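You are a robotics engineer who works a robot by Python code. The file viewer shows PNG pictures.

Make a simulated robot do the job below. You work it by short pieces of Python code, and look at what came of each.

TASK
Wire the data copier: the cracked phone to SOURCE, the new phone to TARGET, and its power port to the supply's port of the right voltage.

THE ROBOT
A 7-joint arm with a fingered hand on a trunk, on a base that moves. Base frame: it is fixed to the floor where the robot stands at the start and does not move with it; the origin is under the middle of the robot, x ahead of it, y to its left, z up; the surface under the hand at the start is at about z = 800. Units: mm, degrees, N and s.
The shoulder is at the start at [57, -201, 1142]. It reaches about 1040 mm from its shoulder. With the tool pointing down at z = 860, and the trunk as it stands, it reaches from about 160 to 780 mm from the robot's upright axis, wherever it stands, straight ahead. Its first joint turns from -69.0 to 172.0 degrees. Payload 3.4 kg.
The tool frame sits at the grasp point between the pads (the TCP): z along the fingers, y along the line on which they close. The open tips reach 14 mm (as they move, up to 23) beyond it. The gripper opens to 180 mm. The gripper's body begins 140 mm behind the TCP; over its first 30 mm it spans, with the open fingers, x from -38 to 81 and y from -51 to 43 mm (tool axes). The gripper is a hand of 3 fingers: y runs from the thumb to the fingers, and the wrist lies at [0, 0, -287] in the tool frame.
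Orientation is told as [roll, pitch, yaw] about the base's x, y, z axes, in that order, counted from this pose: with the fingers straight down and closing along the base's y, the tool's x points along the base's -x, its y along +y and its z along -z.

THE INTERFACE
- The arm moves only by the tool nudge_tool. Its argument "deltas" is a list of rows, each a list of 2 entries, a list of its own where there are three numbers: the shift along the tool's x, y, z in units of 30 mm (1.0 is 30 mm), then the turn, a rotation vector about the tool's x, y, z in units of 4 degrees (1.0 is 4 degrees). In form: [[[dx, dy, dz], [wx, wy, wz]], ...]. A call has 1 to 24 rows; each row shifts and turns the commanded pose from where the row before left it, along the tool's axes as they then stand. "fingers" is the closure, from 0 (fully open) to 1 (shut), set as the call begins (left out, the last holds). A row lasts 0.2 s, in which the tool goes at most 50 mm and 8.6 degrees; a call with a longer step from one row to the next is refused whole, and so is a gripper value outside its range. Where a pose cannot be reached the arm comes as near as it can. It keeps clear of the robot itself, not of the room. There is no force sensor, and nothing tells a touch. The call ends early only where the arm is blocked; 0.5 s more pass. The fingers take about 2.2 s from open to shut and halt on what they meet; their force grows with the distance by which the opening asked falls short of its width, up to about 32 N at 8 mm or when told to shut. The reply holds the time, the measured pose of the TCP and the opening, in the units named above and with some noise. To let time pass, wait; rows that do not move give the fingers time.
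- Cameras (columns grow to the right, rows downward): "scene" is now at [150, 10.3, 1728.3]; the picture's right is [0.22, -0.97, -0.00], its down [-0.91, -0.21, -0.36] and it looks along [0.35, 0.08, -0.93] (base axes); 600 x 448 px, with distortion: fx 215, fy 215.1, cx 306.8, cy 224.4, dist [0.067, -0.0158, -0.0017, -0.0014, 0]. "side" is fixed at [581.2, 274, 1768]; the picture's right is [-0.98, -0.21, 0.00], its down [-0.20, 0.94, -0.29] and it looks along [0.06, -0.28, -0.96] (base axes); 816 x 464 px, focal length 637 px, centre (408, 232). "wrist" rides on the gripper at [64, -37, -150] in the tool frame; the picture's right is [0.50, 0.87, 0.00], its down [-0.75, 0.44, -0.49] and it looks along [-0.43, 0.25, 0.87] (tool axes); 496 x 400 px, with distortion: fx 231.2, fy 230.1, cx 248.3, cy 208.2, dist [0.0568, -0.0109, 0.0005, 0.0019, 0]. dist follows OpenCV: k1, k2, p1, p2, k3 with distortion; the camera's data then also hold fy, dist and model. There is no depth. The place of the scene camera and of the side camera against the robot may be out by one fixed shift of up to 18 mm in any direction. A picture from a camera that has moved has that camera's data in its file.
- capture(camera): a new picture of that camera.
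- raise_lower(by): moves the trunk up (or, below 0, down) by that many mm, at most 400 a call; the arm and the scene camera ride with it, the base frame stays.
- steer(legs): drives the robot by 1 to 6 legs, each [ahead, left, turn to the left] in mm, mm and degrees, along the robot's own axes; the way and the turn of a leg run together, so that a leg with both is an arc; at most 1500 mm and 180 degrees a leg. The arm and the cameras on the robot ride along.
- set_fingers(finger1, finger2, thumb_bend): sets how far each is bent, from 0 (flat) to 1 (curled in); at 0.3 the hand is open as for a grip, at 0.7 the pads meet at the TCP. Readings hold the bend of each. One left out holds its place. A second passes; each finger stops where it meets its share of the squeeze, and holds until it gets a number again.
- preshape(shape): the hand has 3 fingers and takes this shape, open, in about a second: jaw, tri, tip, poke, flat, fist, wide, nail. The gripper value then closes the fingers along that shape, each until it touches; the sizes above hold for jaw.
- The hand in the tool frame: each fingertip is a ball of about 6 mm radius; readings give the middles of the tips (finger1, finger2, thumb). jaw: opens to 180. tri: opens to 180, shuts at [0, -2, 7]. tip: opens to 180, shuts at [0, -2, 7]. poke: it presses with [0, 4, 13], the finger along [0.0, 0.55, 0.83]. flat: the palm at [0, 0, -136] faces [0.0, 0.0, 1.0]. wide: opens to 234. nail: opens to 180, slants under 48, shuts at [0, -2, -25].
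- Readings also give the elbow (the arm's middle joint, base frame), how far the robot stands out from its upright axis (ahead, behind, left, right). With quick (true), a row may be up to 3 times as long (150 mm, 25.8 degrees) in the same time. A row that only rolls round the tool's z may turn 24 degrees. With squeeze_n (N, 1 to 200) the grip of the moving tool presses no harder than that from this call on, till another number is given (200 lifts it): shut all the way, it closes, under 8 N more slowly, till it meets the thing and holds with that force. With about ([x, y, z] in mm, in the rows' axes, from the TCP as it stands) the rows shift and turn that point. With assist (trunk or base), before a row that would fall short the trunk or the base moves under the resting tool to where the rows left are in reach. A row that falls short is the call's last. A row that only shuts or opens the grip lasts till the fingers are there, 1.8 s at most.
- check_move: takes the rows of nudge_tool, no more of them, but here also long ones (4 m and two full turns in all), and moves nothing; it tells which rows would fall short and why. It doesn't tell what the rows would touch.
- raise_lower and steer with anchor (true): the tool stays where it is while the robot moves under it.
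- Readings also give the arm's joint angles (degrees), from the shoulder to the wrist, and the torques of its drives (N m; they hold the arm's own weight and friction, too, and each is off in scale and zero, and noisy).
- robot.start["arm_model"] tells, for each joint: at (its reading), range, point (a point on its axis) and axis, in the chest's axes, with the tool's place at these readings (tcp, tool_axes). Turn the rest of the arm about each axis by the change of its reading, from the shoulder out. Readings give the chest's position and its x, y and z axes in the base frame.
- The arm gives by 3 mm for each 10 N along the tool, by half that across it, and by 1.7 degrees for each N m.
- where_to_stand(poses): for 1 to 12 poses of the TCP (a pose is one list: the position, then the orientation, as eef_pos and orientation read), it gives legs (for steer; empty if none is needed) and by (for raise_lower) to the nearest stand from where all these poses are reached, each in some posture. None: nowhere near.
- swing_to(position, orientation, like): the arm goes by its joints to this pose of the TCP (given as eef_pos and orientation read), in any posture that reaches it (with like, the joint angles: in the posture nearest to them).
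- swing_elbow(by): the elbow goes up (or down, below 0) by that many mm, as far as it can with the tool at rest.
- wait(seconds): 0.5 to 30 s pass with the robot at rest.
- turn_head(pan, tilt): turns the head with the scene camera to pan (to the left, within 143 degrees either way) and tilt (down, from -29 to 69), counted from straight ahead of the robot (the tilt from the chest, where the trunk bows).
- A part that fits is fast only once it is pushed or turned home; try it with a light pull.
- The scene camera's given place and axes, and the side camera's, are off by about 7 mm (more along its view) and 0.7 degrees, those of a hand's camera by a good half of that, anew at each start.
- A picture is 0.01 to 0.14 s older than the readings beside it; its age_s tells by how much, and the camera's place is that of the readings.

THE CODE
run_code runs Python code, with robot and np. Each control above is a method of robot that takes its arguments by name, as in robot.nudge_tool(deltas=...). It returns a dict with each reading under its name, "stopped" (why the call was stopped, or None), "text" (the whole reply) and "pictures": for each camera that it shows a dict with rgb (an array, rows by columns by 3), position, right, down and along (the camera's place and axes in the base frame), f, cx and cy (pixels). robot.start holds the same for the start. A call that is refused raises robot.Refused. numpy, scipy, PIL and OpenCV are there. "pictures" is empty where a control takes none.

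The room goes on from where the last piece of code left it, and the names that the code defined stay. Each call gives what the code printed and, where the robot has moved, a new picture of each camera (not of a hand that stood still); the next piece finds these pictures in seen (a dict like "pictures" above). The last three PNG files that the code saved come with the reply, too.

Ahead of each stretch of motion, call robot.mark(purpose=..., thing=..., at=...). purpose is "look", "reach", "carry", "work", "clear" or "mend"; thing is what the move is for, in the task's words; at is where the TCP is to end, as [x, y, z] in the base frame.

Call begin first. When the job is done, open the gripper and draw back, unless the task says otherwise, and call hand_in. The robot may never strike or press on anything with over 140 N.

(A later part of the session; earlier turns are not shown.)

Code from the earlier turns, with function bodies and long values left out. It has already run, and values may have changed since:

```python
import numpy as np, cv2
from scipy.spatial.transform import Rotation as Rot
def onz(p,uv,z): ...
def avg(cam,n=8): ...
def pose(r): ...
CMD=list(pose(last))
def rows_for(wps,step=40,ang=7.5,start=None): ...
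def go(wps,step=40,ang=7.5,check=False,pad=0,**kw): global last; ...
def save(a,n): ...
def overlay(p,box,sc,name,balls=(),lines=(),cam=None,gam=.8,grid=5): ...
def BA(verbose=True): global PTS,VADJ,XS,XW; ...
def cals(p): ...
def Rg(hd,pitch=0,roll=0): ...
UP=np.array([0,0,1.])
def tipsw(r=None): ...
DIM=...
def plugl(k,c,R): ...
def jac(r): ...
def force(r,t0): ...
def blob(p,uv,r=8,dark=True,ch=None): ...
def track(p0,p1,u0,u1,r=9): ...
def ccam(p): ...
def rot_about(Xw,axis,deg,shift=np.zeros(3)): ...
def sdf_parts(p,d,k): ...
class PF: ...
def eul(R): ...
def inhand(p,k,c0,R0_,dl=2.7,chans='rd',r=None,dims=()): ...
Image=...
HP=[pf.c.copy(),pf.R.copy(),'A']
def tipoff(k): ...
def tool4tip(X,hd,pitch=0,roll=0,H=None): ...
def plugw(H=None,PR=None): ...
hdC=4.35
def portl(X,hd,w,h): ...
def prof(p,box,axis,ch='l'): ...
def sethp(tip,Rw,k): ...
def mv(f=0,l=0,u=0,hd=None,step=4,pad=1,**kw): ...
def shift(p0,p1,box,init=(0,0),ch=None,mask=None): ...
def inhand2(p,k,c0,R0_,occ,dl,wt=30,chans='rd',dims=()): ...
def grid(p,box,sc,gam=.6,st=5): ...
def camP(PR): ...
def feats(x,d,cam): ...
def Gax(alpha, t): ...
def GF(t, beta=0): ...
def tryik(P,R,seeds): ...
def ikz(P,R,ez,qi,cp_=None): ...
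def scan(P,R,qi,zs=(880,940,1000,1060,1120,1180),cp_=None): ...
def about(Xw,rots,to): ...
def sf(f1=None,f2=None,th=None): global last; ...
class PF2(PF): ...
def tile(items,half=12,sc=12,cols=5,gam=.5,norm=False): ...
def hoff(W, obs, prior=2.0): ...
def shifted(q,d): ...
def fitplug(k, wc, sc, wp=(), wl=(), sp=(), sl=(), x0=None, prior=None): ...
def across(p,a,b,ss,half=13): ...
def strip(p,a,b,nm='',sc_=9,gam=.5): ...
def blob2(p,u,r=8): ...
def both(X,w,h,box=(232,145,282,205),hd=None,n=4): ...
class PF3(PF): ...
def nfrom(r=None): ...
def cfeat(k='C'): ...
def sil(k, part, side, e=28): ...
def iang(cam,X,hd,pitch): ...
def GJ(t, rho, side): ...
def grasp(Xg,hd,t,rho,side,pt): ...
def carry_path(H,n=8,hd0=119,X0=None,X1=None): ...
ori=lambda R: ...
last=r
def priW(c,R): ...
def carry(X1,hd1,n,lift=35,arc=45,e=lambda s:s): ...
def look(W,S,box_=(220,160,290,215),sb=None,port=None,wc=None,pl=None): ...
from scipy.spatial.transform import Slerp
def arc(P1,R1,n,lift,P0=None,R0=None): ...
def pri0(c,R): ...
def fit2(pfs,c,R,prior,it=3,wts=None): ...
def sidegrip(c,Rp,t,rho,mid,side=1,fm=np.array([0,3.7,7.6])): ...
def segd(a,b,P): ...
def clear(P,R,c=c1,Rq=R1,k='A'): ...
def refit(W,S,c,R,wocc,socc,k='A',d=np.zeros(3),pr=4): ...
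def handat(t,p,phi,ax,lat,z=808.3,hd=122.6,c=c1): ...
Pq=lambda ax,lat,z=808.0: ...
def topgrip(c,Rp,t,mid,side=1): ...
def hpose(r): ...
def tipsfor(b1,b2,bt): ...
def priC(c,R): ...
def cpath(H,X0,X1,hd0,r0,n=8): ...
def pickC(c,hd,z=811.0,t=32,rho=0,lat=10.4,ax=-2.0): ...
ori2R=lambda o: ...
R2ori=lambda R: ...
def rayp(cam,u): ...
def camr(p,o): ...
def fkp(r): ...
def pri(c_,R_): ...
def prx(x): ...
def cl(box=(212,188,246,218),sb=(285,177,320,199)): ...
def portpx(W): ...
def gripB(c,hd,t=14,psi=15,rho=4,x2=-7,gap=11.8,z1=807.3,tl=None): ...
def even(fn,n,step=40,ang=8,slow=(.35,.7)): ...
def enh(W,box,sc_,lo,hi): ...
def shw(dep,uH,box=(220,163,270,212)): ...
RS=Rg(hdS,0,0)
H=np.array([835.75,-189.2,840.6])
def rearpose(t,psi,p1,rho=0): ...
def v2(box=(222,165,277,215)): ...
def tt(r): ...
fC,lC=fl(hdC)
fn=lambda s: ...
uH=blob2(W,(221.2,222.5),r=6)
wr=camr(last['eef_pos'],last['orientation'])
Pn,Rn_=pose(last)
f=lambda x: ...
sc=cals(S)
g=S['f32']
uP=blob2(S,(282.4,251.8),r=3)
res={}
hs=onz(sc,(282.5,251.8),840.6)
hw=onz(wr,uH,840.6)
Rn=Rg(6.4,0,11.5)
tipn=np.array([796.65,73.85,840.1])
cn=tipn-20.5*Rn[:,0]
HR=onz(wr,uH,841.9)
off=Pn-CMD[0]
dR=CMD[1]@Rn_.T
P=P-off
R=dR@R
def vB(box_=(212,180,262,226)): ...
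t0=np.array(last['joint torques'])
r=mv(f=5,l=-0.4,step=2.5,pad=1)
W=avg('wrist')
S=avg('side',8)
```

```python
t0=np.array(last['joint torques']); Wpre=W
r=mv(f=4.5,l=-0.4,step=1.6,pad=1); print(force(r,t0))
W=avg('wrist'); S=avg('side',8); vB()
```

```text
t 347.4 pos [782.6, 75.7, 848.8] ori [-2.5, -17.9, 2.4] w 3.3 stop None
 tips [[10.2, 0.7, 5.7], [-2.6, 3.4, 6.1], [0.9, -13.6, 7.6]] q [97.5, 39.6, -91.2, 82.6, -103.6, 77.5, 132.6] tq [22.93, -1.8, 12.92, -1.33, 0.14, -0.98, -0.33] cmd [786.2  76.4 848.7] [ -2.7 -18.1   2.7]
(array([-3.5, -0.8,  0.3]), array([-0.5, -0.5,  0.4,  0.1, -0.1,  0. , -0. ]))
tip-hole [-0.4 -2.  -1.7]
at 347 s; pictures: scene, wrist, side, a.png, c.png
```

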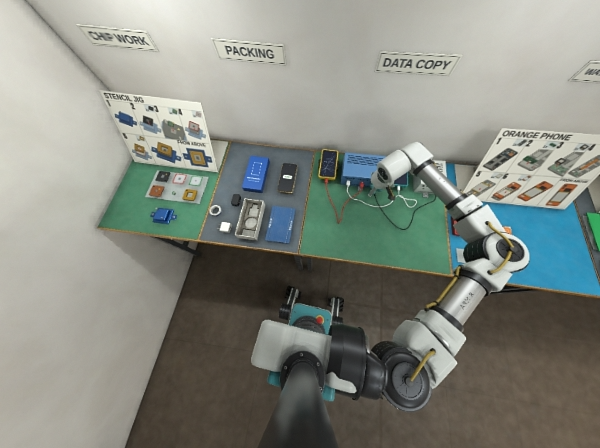

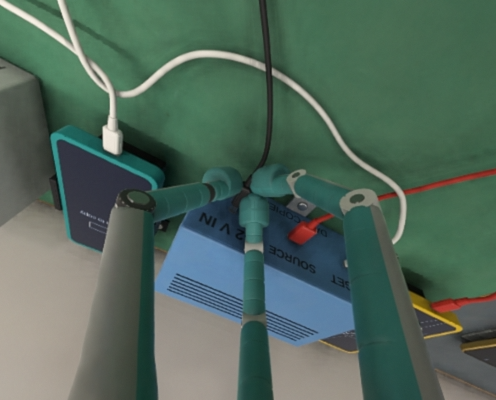

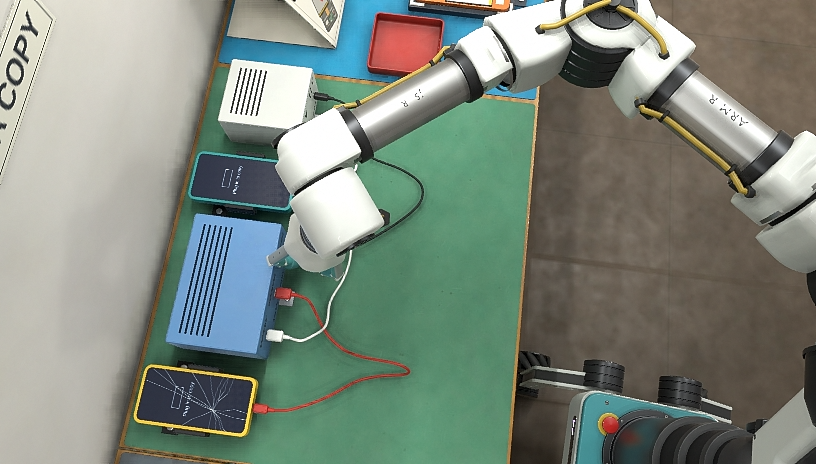

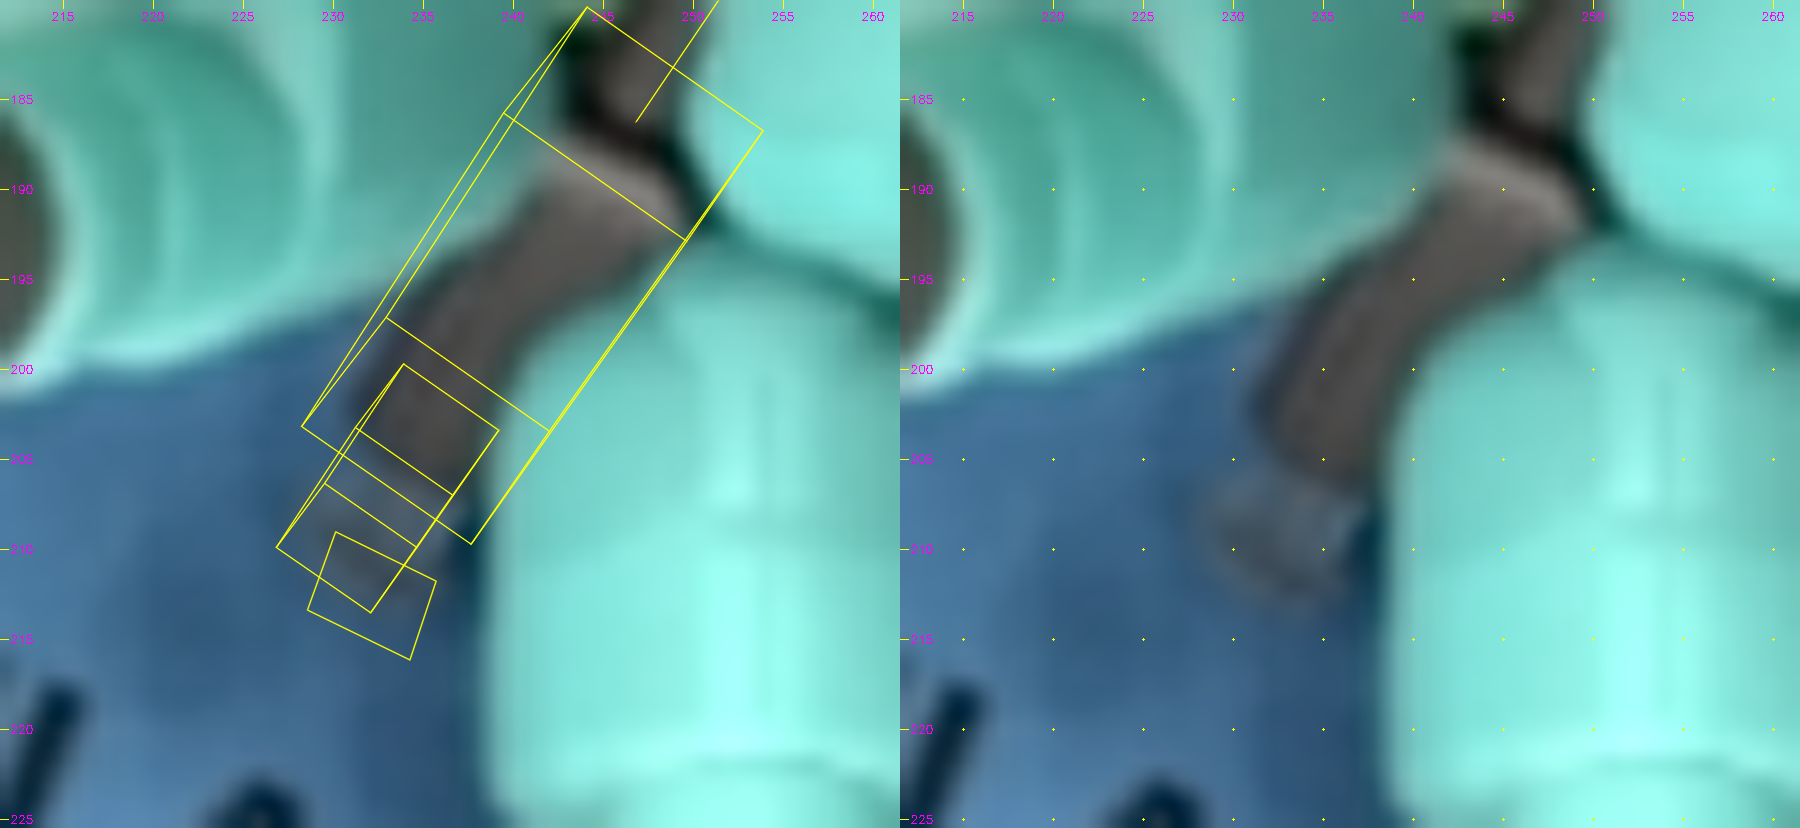

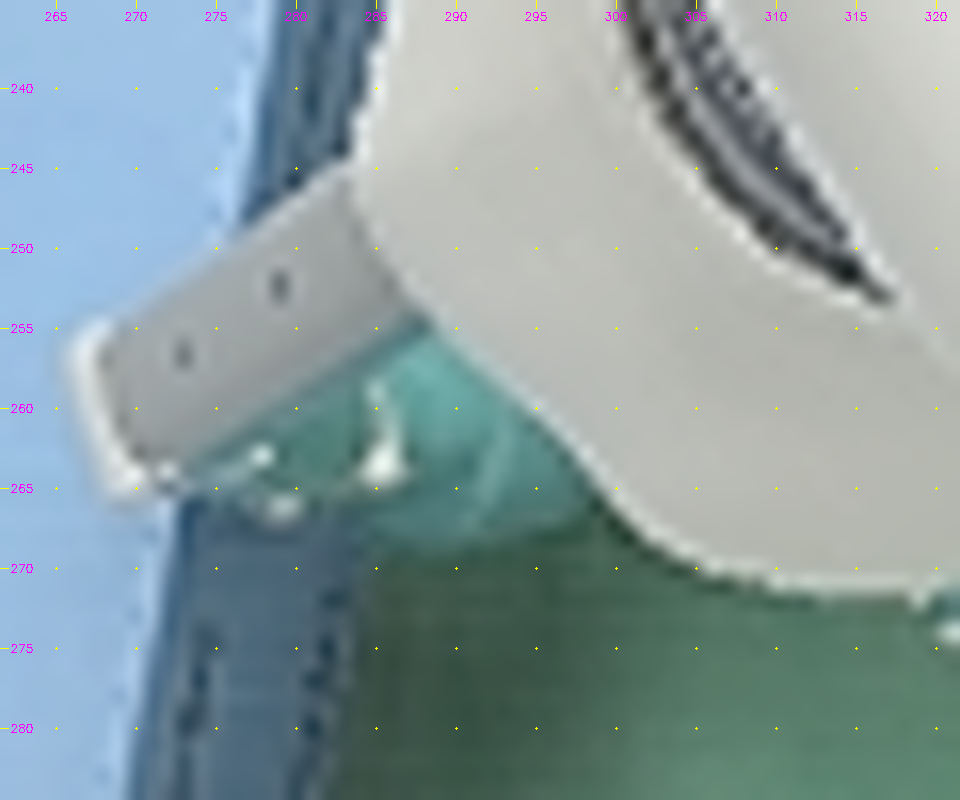

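```python
Wpre=W
r=mv(f=6,l=1.3,u=0.3,step=2,pad=1); print(force(r,t0))
W=avg('wrist'); S=avg('side',8); vB()
```

```text
t 349.1 pos [786.0, 77.3, 849.6] ori [-2.6, -17.9, 2.6] w 6.7 stop None
 tips [[6.5, 8.3, 10.3], [-2.5, 6.4, 6.8], [-0.3, -12.2, 8.2]] q [97.3, 39.1, -91.1, 81.7, -103.7, 77.2, 132.0] tq [26.28, -2.81, 15.91, -3.01, -1.15, -3.47, -0.15] cmd [792.1  78.2 849. ] [ -2.7 -18.1   2.7]
(array([-13.1,  -3.4,  -0.9]), array([-0.8, -0.2,  0.5,  0. , -0. ,  0. ,  0.1]))
tip-hole [ 3.1 -0.6 -0.9]
at 349 s; pictures: scene, wrist, side, a.png, c.png
```

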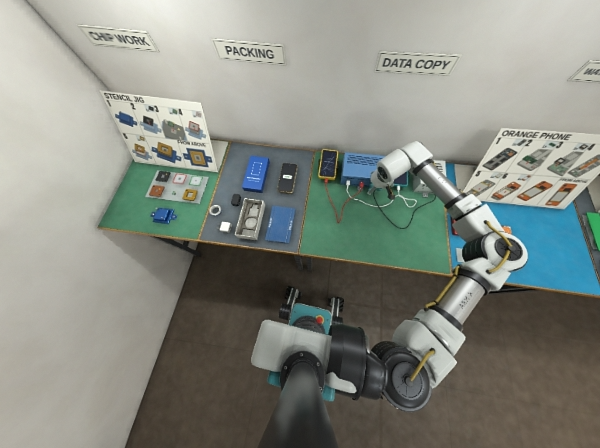

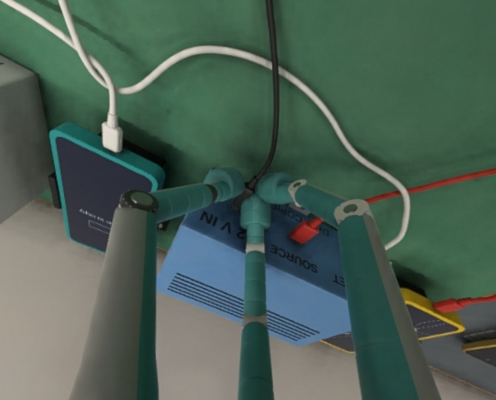

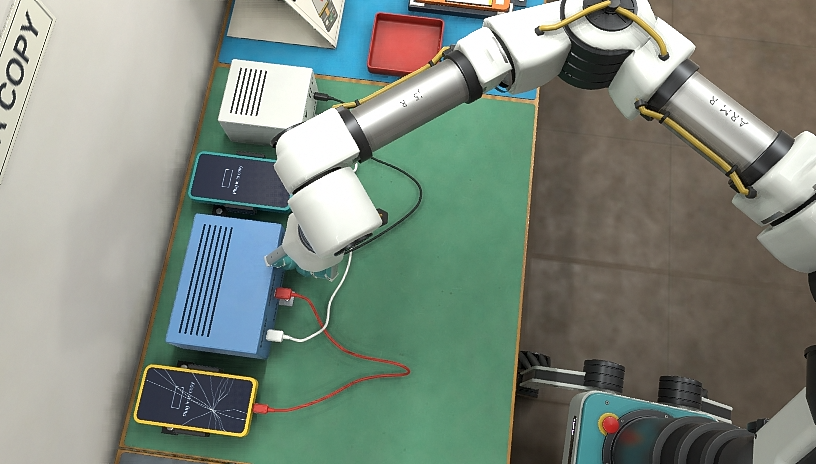

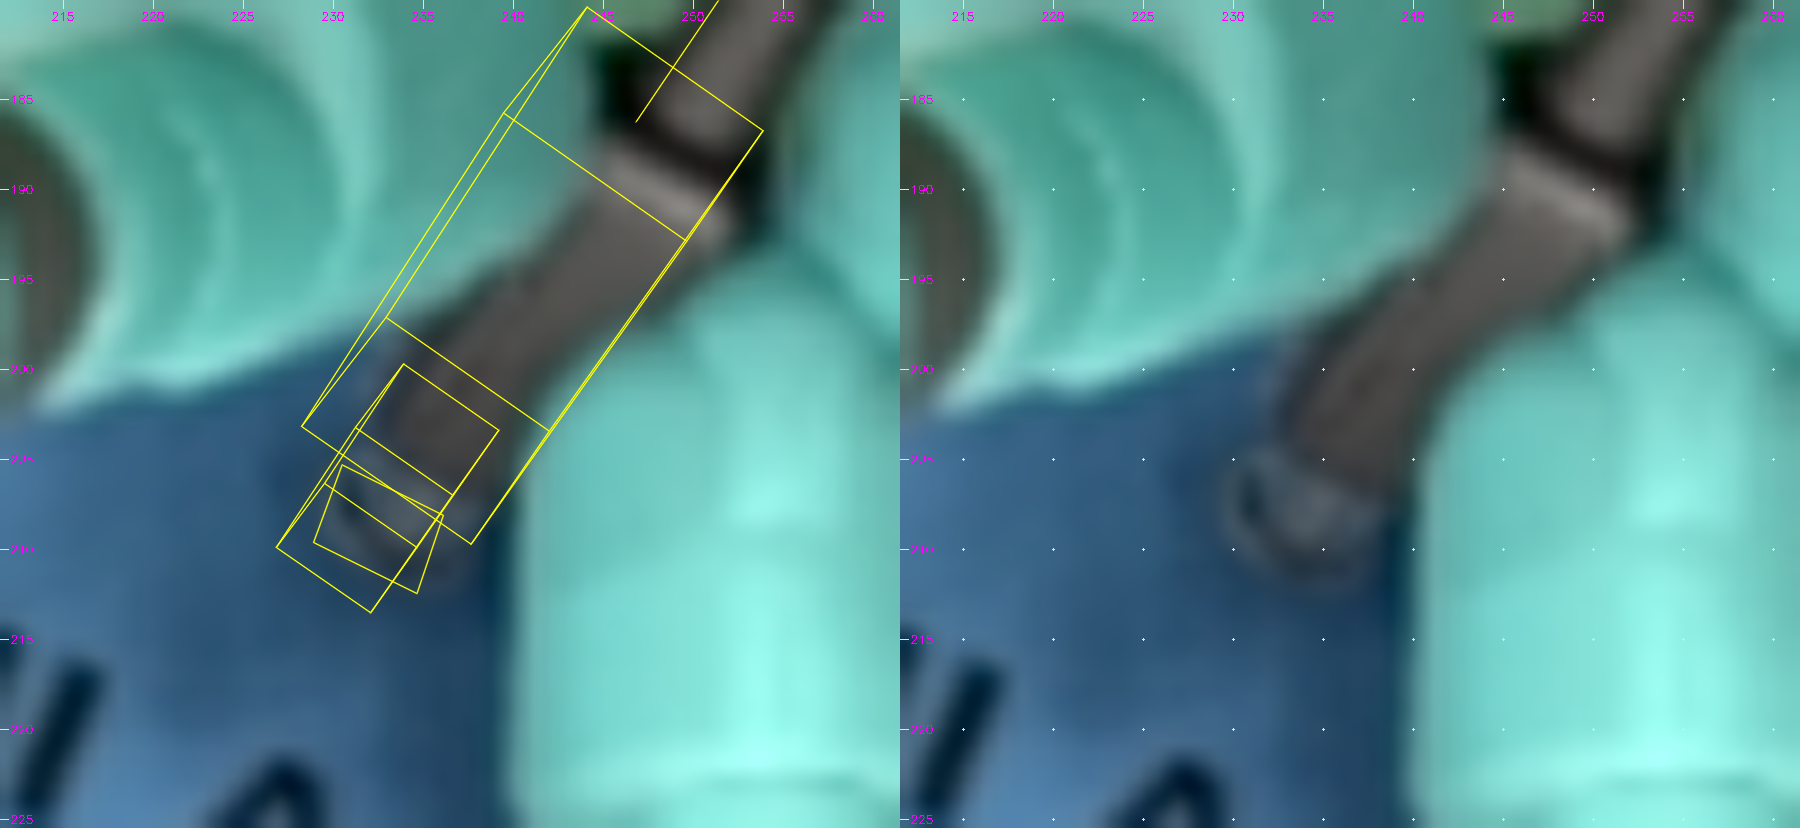

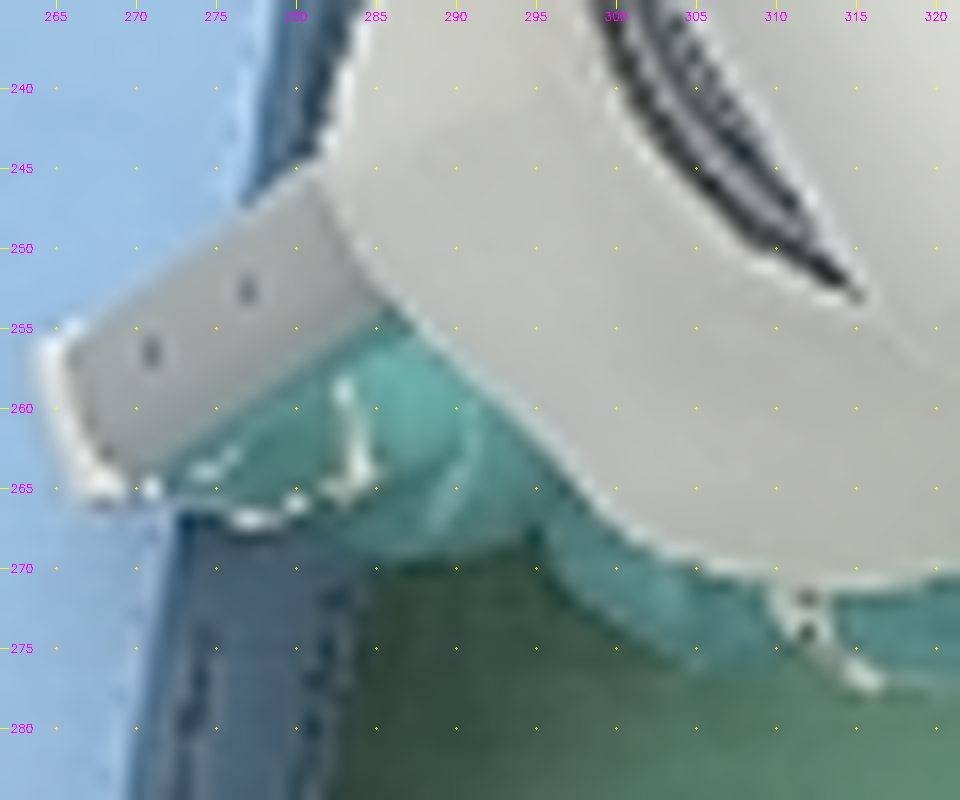

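```python
Wpre=W; Spre=S
pin=np.array([-1.4,-3.5,7.6]); Xp=CMD[0]+CMD[1]@pin
wp=[rot_about(Xp,-lC,a,fC*f_+UP*u_) for a,f_,u_ in((3,-1.2,0.1),(7,-1.6,.3),(11,-1.4,.4),(13,-0.5,.5))]
print(R2ori(wp[-1][1]),wp[-1][0])
r=go(wp,step=5,pad=1); print(force(r,t0))
W=avg('wrist'); S=avg('side',8)
def vC(box_=(212,178,267,226)):
    save(enh(W,box_,18,10,130),'a.png'); save(grid(S,(262,232,322,282),16,.7),'c.png')
vC()
```

```text
[ -2.24 -31.09   2.52] [790.21  78.02 848.56]
t 350.7 pos [788.2, 76.6, 849.5] ori [-2.1, -30.6, 2.4] w 4.6 stop None
 tips [[8.4, 1.7, 7.7], [-12.3, 4.6, 9.1], [0.0, -15.4, 8.2]] q [96.4, 44.7, -91.7, 95.1, -116.4, 70.0, 143.7] tq [22.64, -1.37, 14.45, -1.65, -0.79, -1.65, -0.27] cmd [790.2  78.  848.6] [ -2.2 -31.1   2.5]
(array([-7.8, -1.7,  0.4]), array([-2.1,  0.4,  0.8,  0.8, -0.2,  0. ,  0. ]))
at 351 s; pictures: scene, wrist, side, a.png, c.png
```

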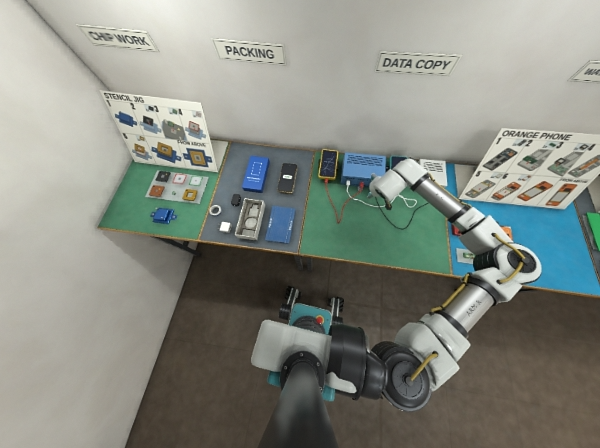

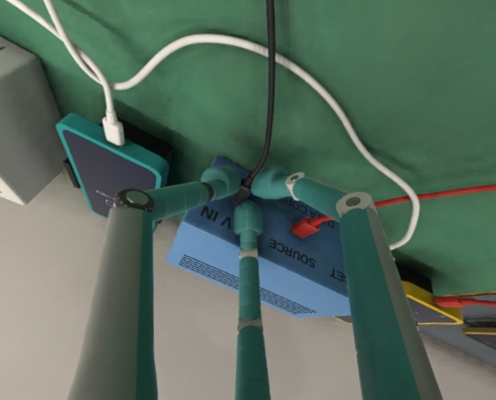

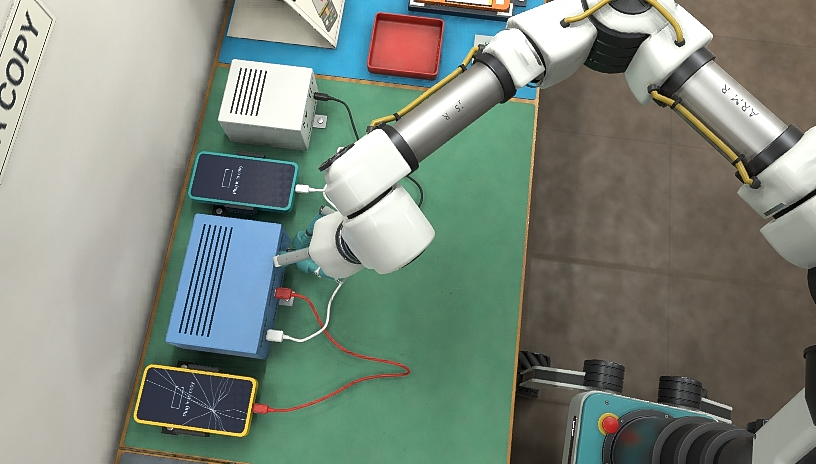

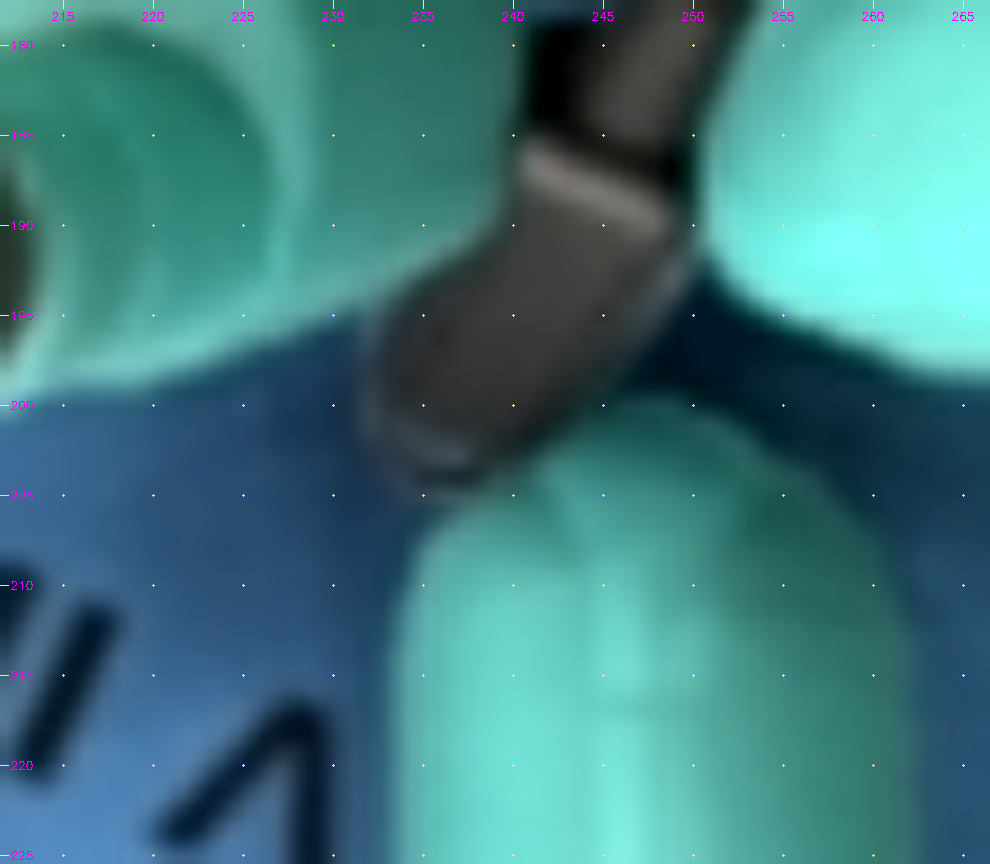

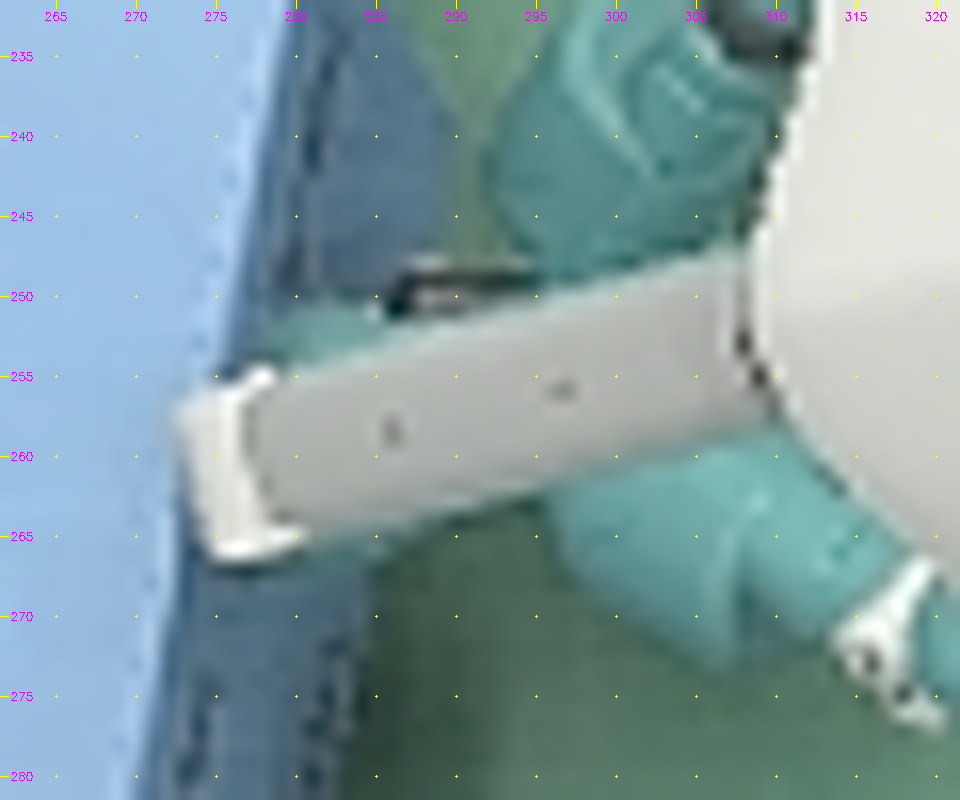

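```python
RCp=Rg(hdC); HCr=np.array([813.8,73.4,841.0]); cP=HCr-16*fC
print(((tipsw()-cP)@RCp).round(1))
Rrear=RCp@RS.T@ori2R([27.5,-39.8,-34.7]); offR=np.array([0.0,-0.3,1.3])
Prear=HCr+RCp@np.array([-37.7,1.6,12.2])-offR
print(Prear,R2ori(Rrear))
tlo=np.array([[13.3,7,8],[-10.8,6.7,7.1],[0,-21.7,7]])
Pa,Ra=CMD[0]-2*fC,CMD[1].copy()
sl=Slerp([0,1],Rot.from_matrix([Ra,Rrear]))
wpr=[]
for s in (.12,.3,.5,.7,.88,1):
    P=Pa+(Prear-Pa)*s+(2.5*UP+1.2*lC-1.5*fC)*np.sin(np.pi*s**.6); R=sl(s).as_matrix(); wpr.append((P,R))
    X=(P+offR+tlo@R.T-cP)@RCp; print(s,X.round(1).tolist(),(sdf_parts(X,DIM['B'],'B').min(-1)-6).round(1))
print(robot.check_move(deltas=rows_for(wpr+[(Prear+14*fC,Rrear)],40,8.5)[0])['text'])
```

```text
[[-12.5   6.7  -2.5]
 [  6.2   8.9   6.8]
 [ -5.9 -10.7   1.9]]
[776.09  72.44 851.9 ] [ 27.5  -39.8  -34.75]
0.12 [[-18.0, 14.2, -2.7], [1.6, 12.0, 11.2], [-10.1, -15.4, 5.1]] [5.8 4.4 4.9]
0.3 [[-19.3, 14.9, -1.3], [-0.7, 10.6, 13.4], [-13.6, -15.6, 5.0]] [6.4 5.1 5.8]
0.5 [[-20.2, 15.1, -0.5], [-2.8, 8.5, 14.8], [-16.9, -16.1, 3.9]] [6.6 5.3 7.5]
0.7 [[-20.8, 14.9, -0.0], [-4.8, 6.1, 15.7], [-19.8, -16.7, 2.3]] [6.4 5.3 8.3]
0.88 [[-21.2, 14.5, 0.4], [-6.6, 3.8, 16.3], [-22.2, -17.1, 0.8]] [6.1 5.6 8.8]
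1 [[-21.5, 14.2, 0.7], [-7.9, 2.2, 16.7], [-23.7, -17.4, -0.3]] [5.8 5.9 9. ]
every row is in reach
fingertips at the last pose, as now bent (base frame): [[790.0, 79.0, 844.0], [805.0, 73.0, 857.0], [792.0, 60.0, 842.0]]
at 351 s; pictures: scene, wrist, side
```

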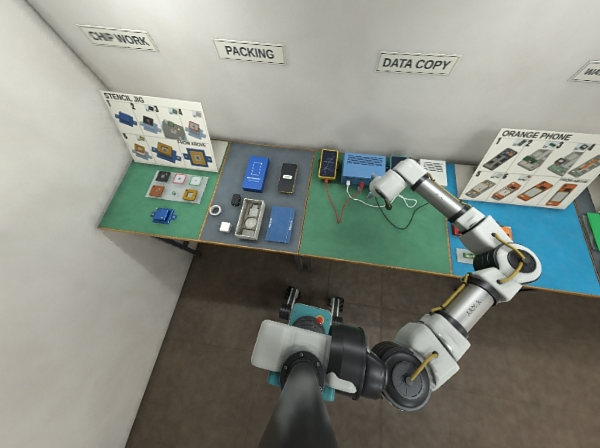

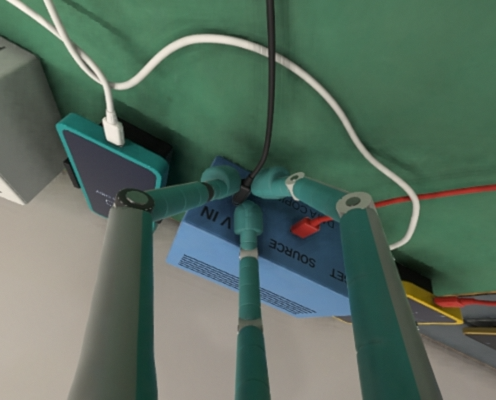

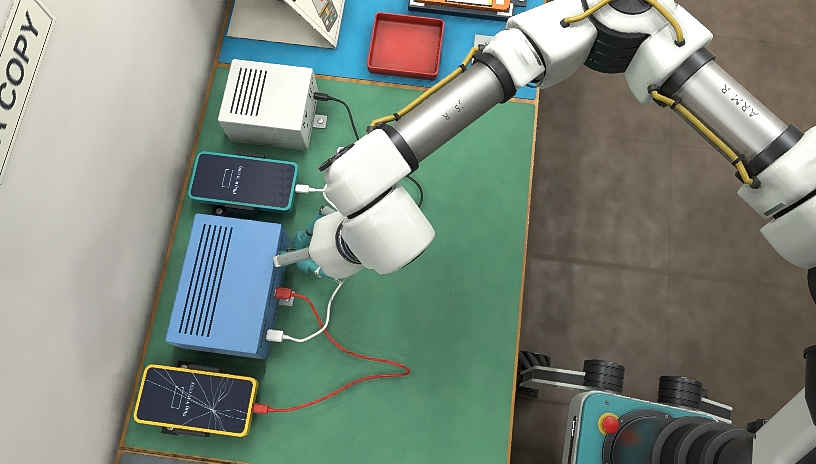

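```python
robot.mark(purpose="reach",thing="back of the power plug at the copier's 12 V IN port",at=list(map(float,Prear)))
r=go([(Pa,Ra)],step=4)
r=sf(.665,.678,.635)
W=avg('wrist',4); Wrel=W
r=go(wpr,ang=8.5,squeeze_n=12,pad=1); t0=np.array(r['joint torques'])
print(((tipsw()-cP)@RCp).round(1))
W=avg('wrist'); S=avg('side',12)
def v3(box=(222,165,277,215)):
    save(enh(W,box,18,10,130),'a.png'); save(grid(S,(270,234,322,272),18,.7),'c.png')
v3()
```

```text
t 351.0 pos [788.1, 76.5, 849.5] ori [-2.0, -30.8, 2.4] w 4.5 stop None
 tips [[8.4, 1.7, 7.7], [-12.7, 4.9, 9.0], [0.0, -15.4, 8.2]] q [96.4, 44.8, -91.7, 95.3, -116.5, 69.9, 143.8] tq [22.53, -1.11, 14.28, -1.38, -0.69, -1.45, -0.24] cmd [788.2  77.9 848.6] [ -2.2 -31.1   2.5]
bend [0.66, 0.68, 0.63] tips [[14.5, 5.8, 7.8], [-9.9, 3.6, 8.5], [0.0, -25.3, 8.4]] pos [788.7, 77.2, 851.6] [-2.0, -31.2, 2.4] None
t 354.3 pos [777.0, 71.6, 852.9] ori [27.6, -39.7, -35.0] w 17.8 stop None
 tips [[13.8, 6.8, 8.4], [-12.0, 6.4, 8.5], [0.0, -22.6, 6.7]] q [70.5, 52.5, -64.0, 111.9, -140.4, 69.8, 172.9] tq [17.11, 3.39, 11.83, 2.12, 0.17, -0.21, -0.19] cmd [776.1  72.4 851.9] [ 27.5 -39.8 -34.8]
[[-20.6  13.7  -0.2]
 [ -5.3   0.7  16.1]
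 [-23.5 -18.7  -0.7]]
at 354 s; pictures: scene, wrist, side, a.png, c.png
```

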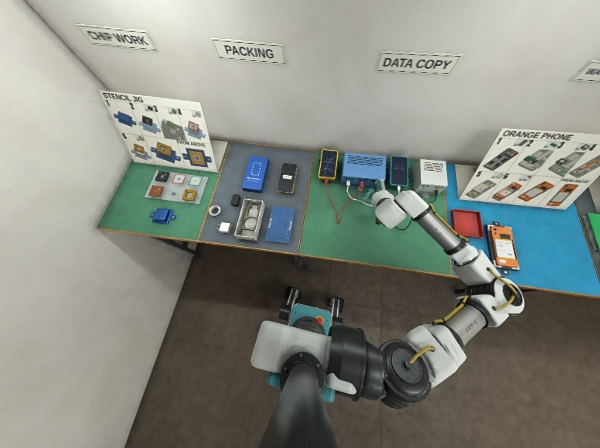

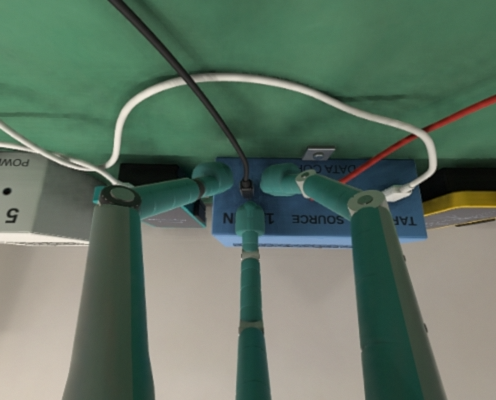

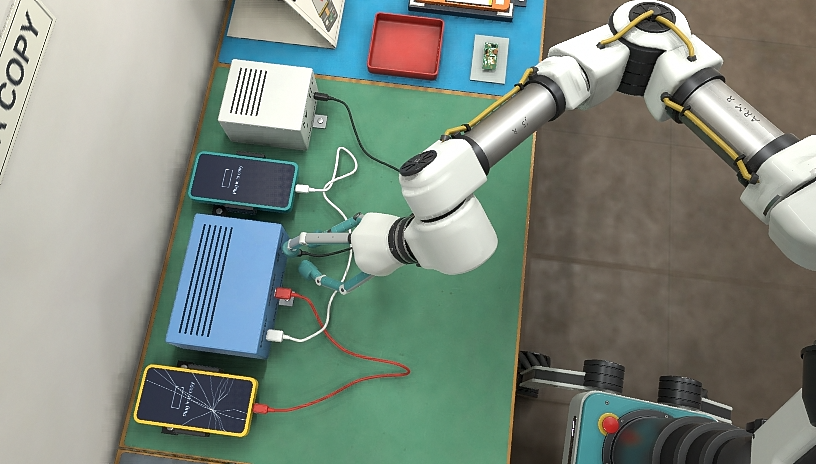

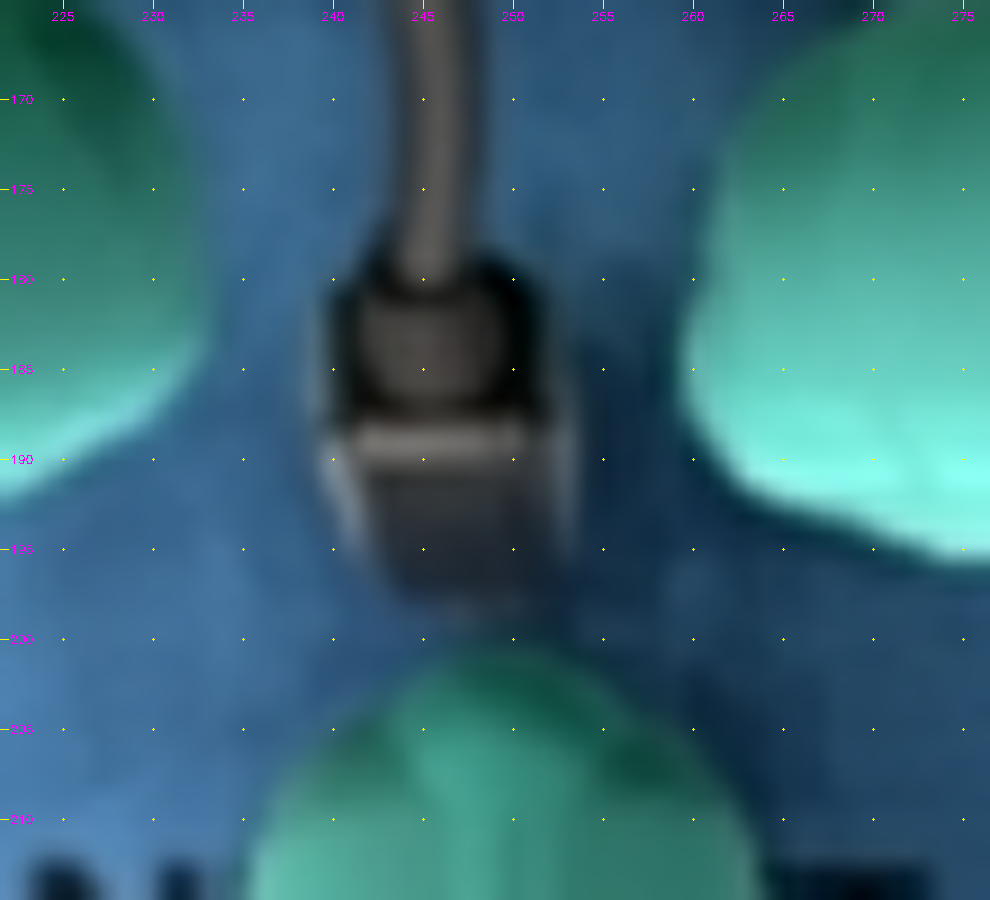

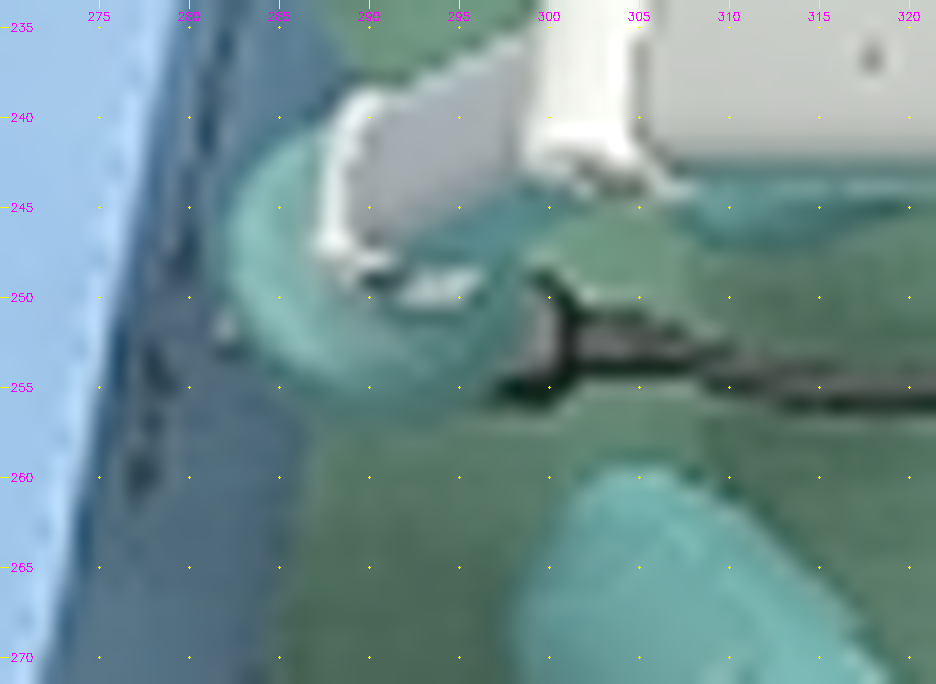

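```python
r=sf(.703,.675,.707)
print(((tipsw()-cP)@RCp).round(1),force(r,t0))
W=avg('wrist'); S=avg('side',12); v3()
```

```text
bend [0.69, 0.67, 0.7] tips [[6.7, 4.9, 8.3], [-12.0, 6.4, 8.5], [0.6, -3.4, 7.0]] pos [774.0, 72.0, 853.8] [27.5, -39.7, -34.9] None
[[-20.1   9.2   4.6]
 [ -8.3   1.4  16.9]
 [-20.2  -1.1   6.4]] (array([-3.3, -0.8,  0.4]), array([ 0.7,  0.7, -0.1, -0.2,  0.1, -0. , -0. ]))
at 356 s; pictures: scene, wrist, side, a.png, c.png
```

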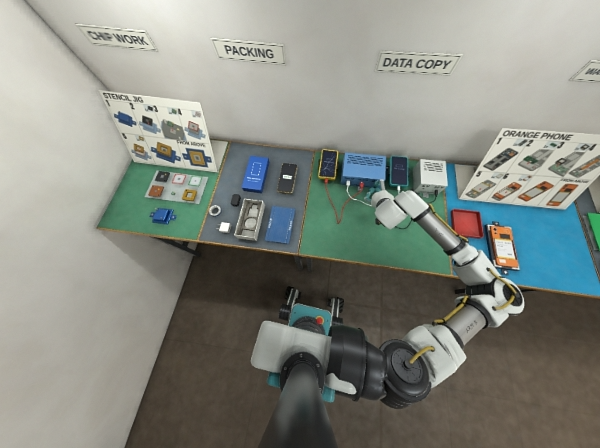

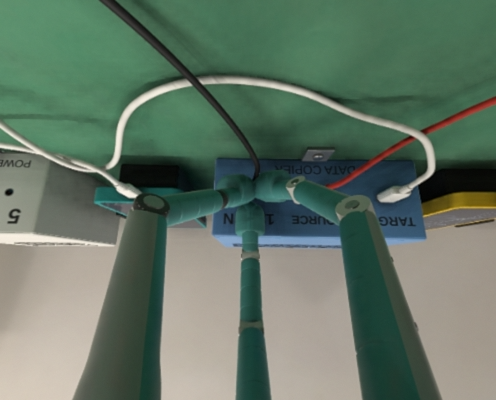

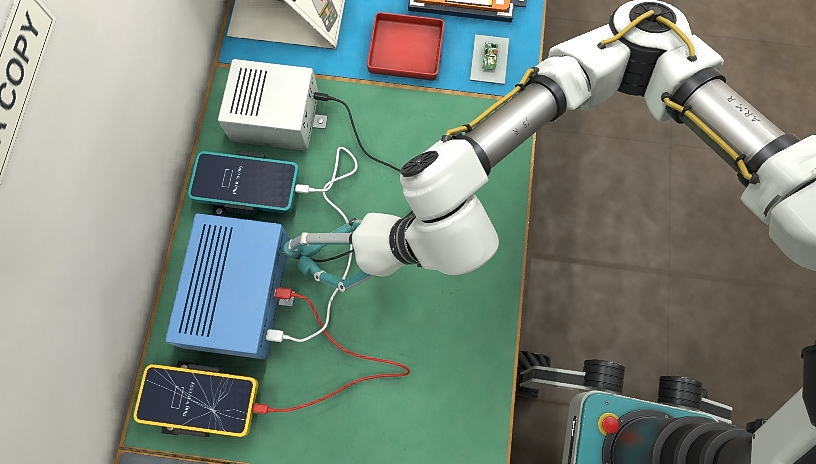

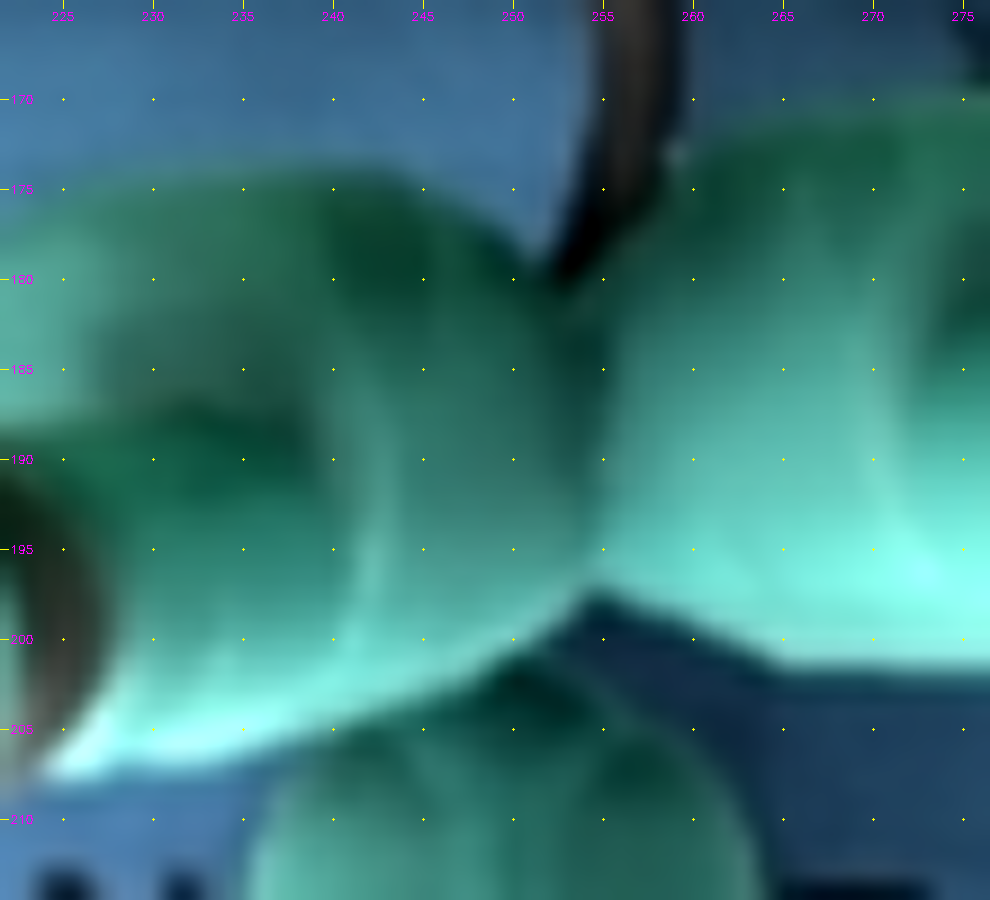

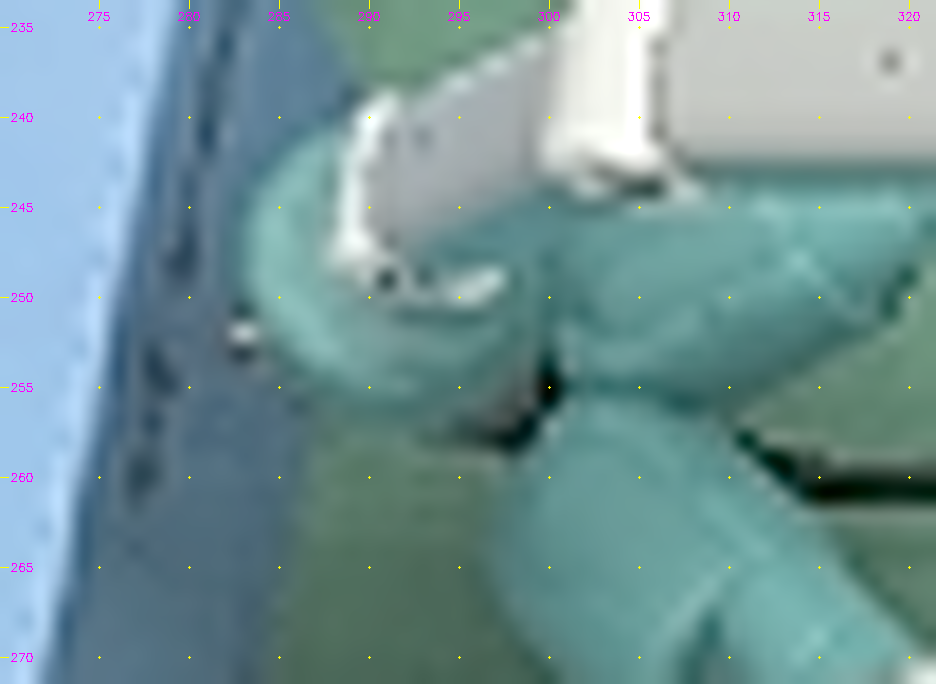

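```python
robot.mark(purpose="work",thing="push the power plug home in the copier's 12 V IN port",at=list(map(float,CMD[0]+12*fC)))
r=mv(f=7,l=-0.3,u=0.3,step=2,pad=1)
print(((tipsw()-cP)@RCp).round(1),force(r,t0))
W=avg('wrist'); S=avg('side',12); v3()
```

```text
t 357.4 pos [777.4, 73.1, 852.8] ori [27.3, -39.6, -34.9] w 0.2 stop None
 tips [[5.5, 1.4, 6.5], [-12.0, 6.4, 8.5], [-0.1, -7.7, 7.6]] q [67.7, 51.4, -60.5, 111.1, -140.8, 70.9, 170.8] tq [18.84, 2.83, 12.5, -0.45, -1.04, -1.42, -0.32] cmd [783.1  72.7 852.2] [ 27.5 -39.8 -34.8]
[[-18.4   6.3   4.3]
 [ -4.8   2.2  15.9]
 [-17.3  -4.3   3.9]] (array([-10.4,  -2.1,   3.2]), array([ 0.8,  0.6, -0. , -0.4,  0.1, -0. , -0.1]))
at 357 s; pictures: scene, wrist, side, a.png, c.png
```

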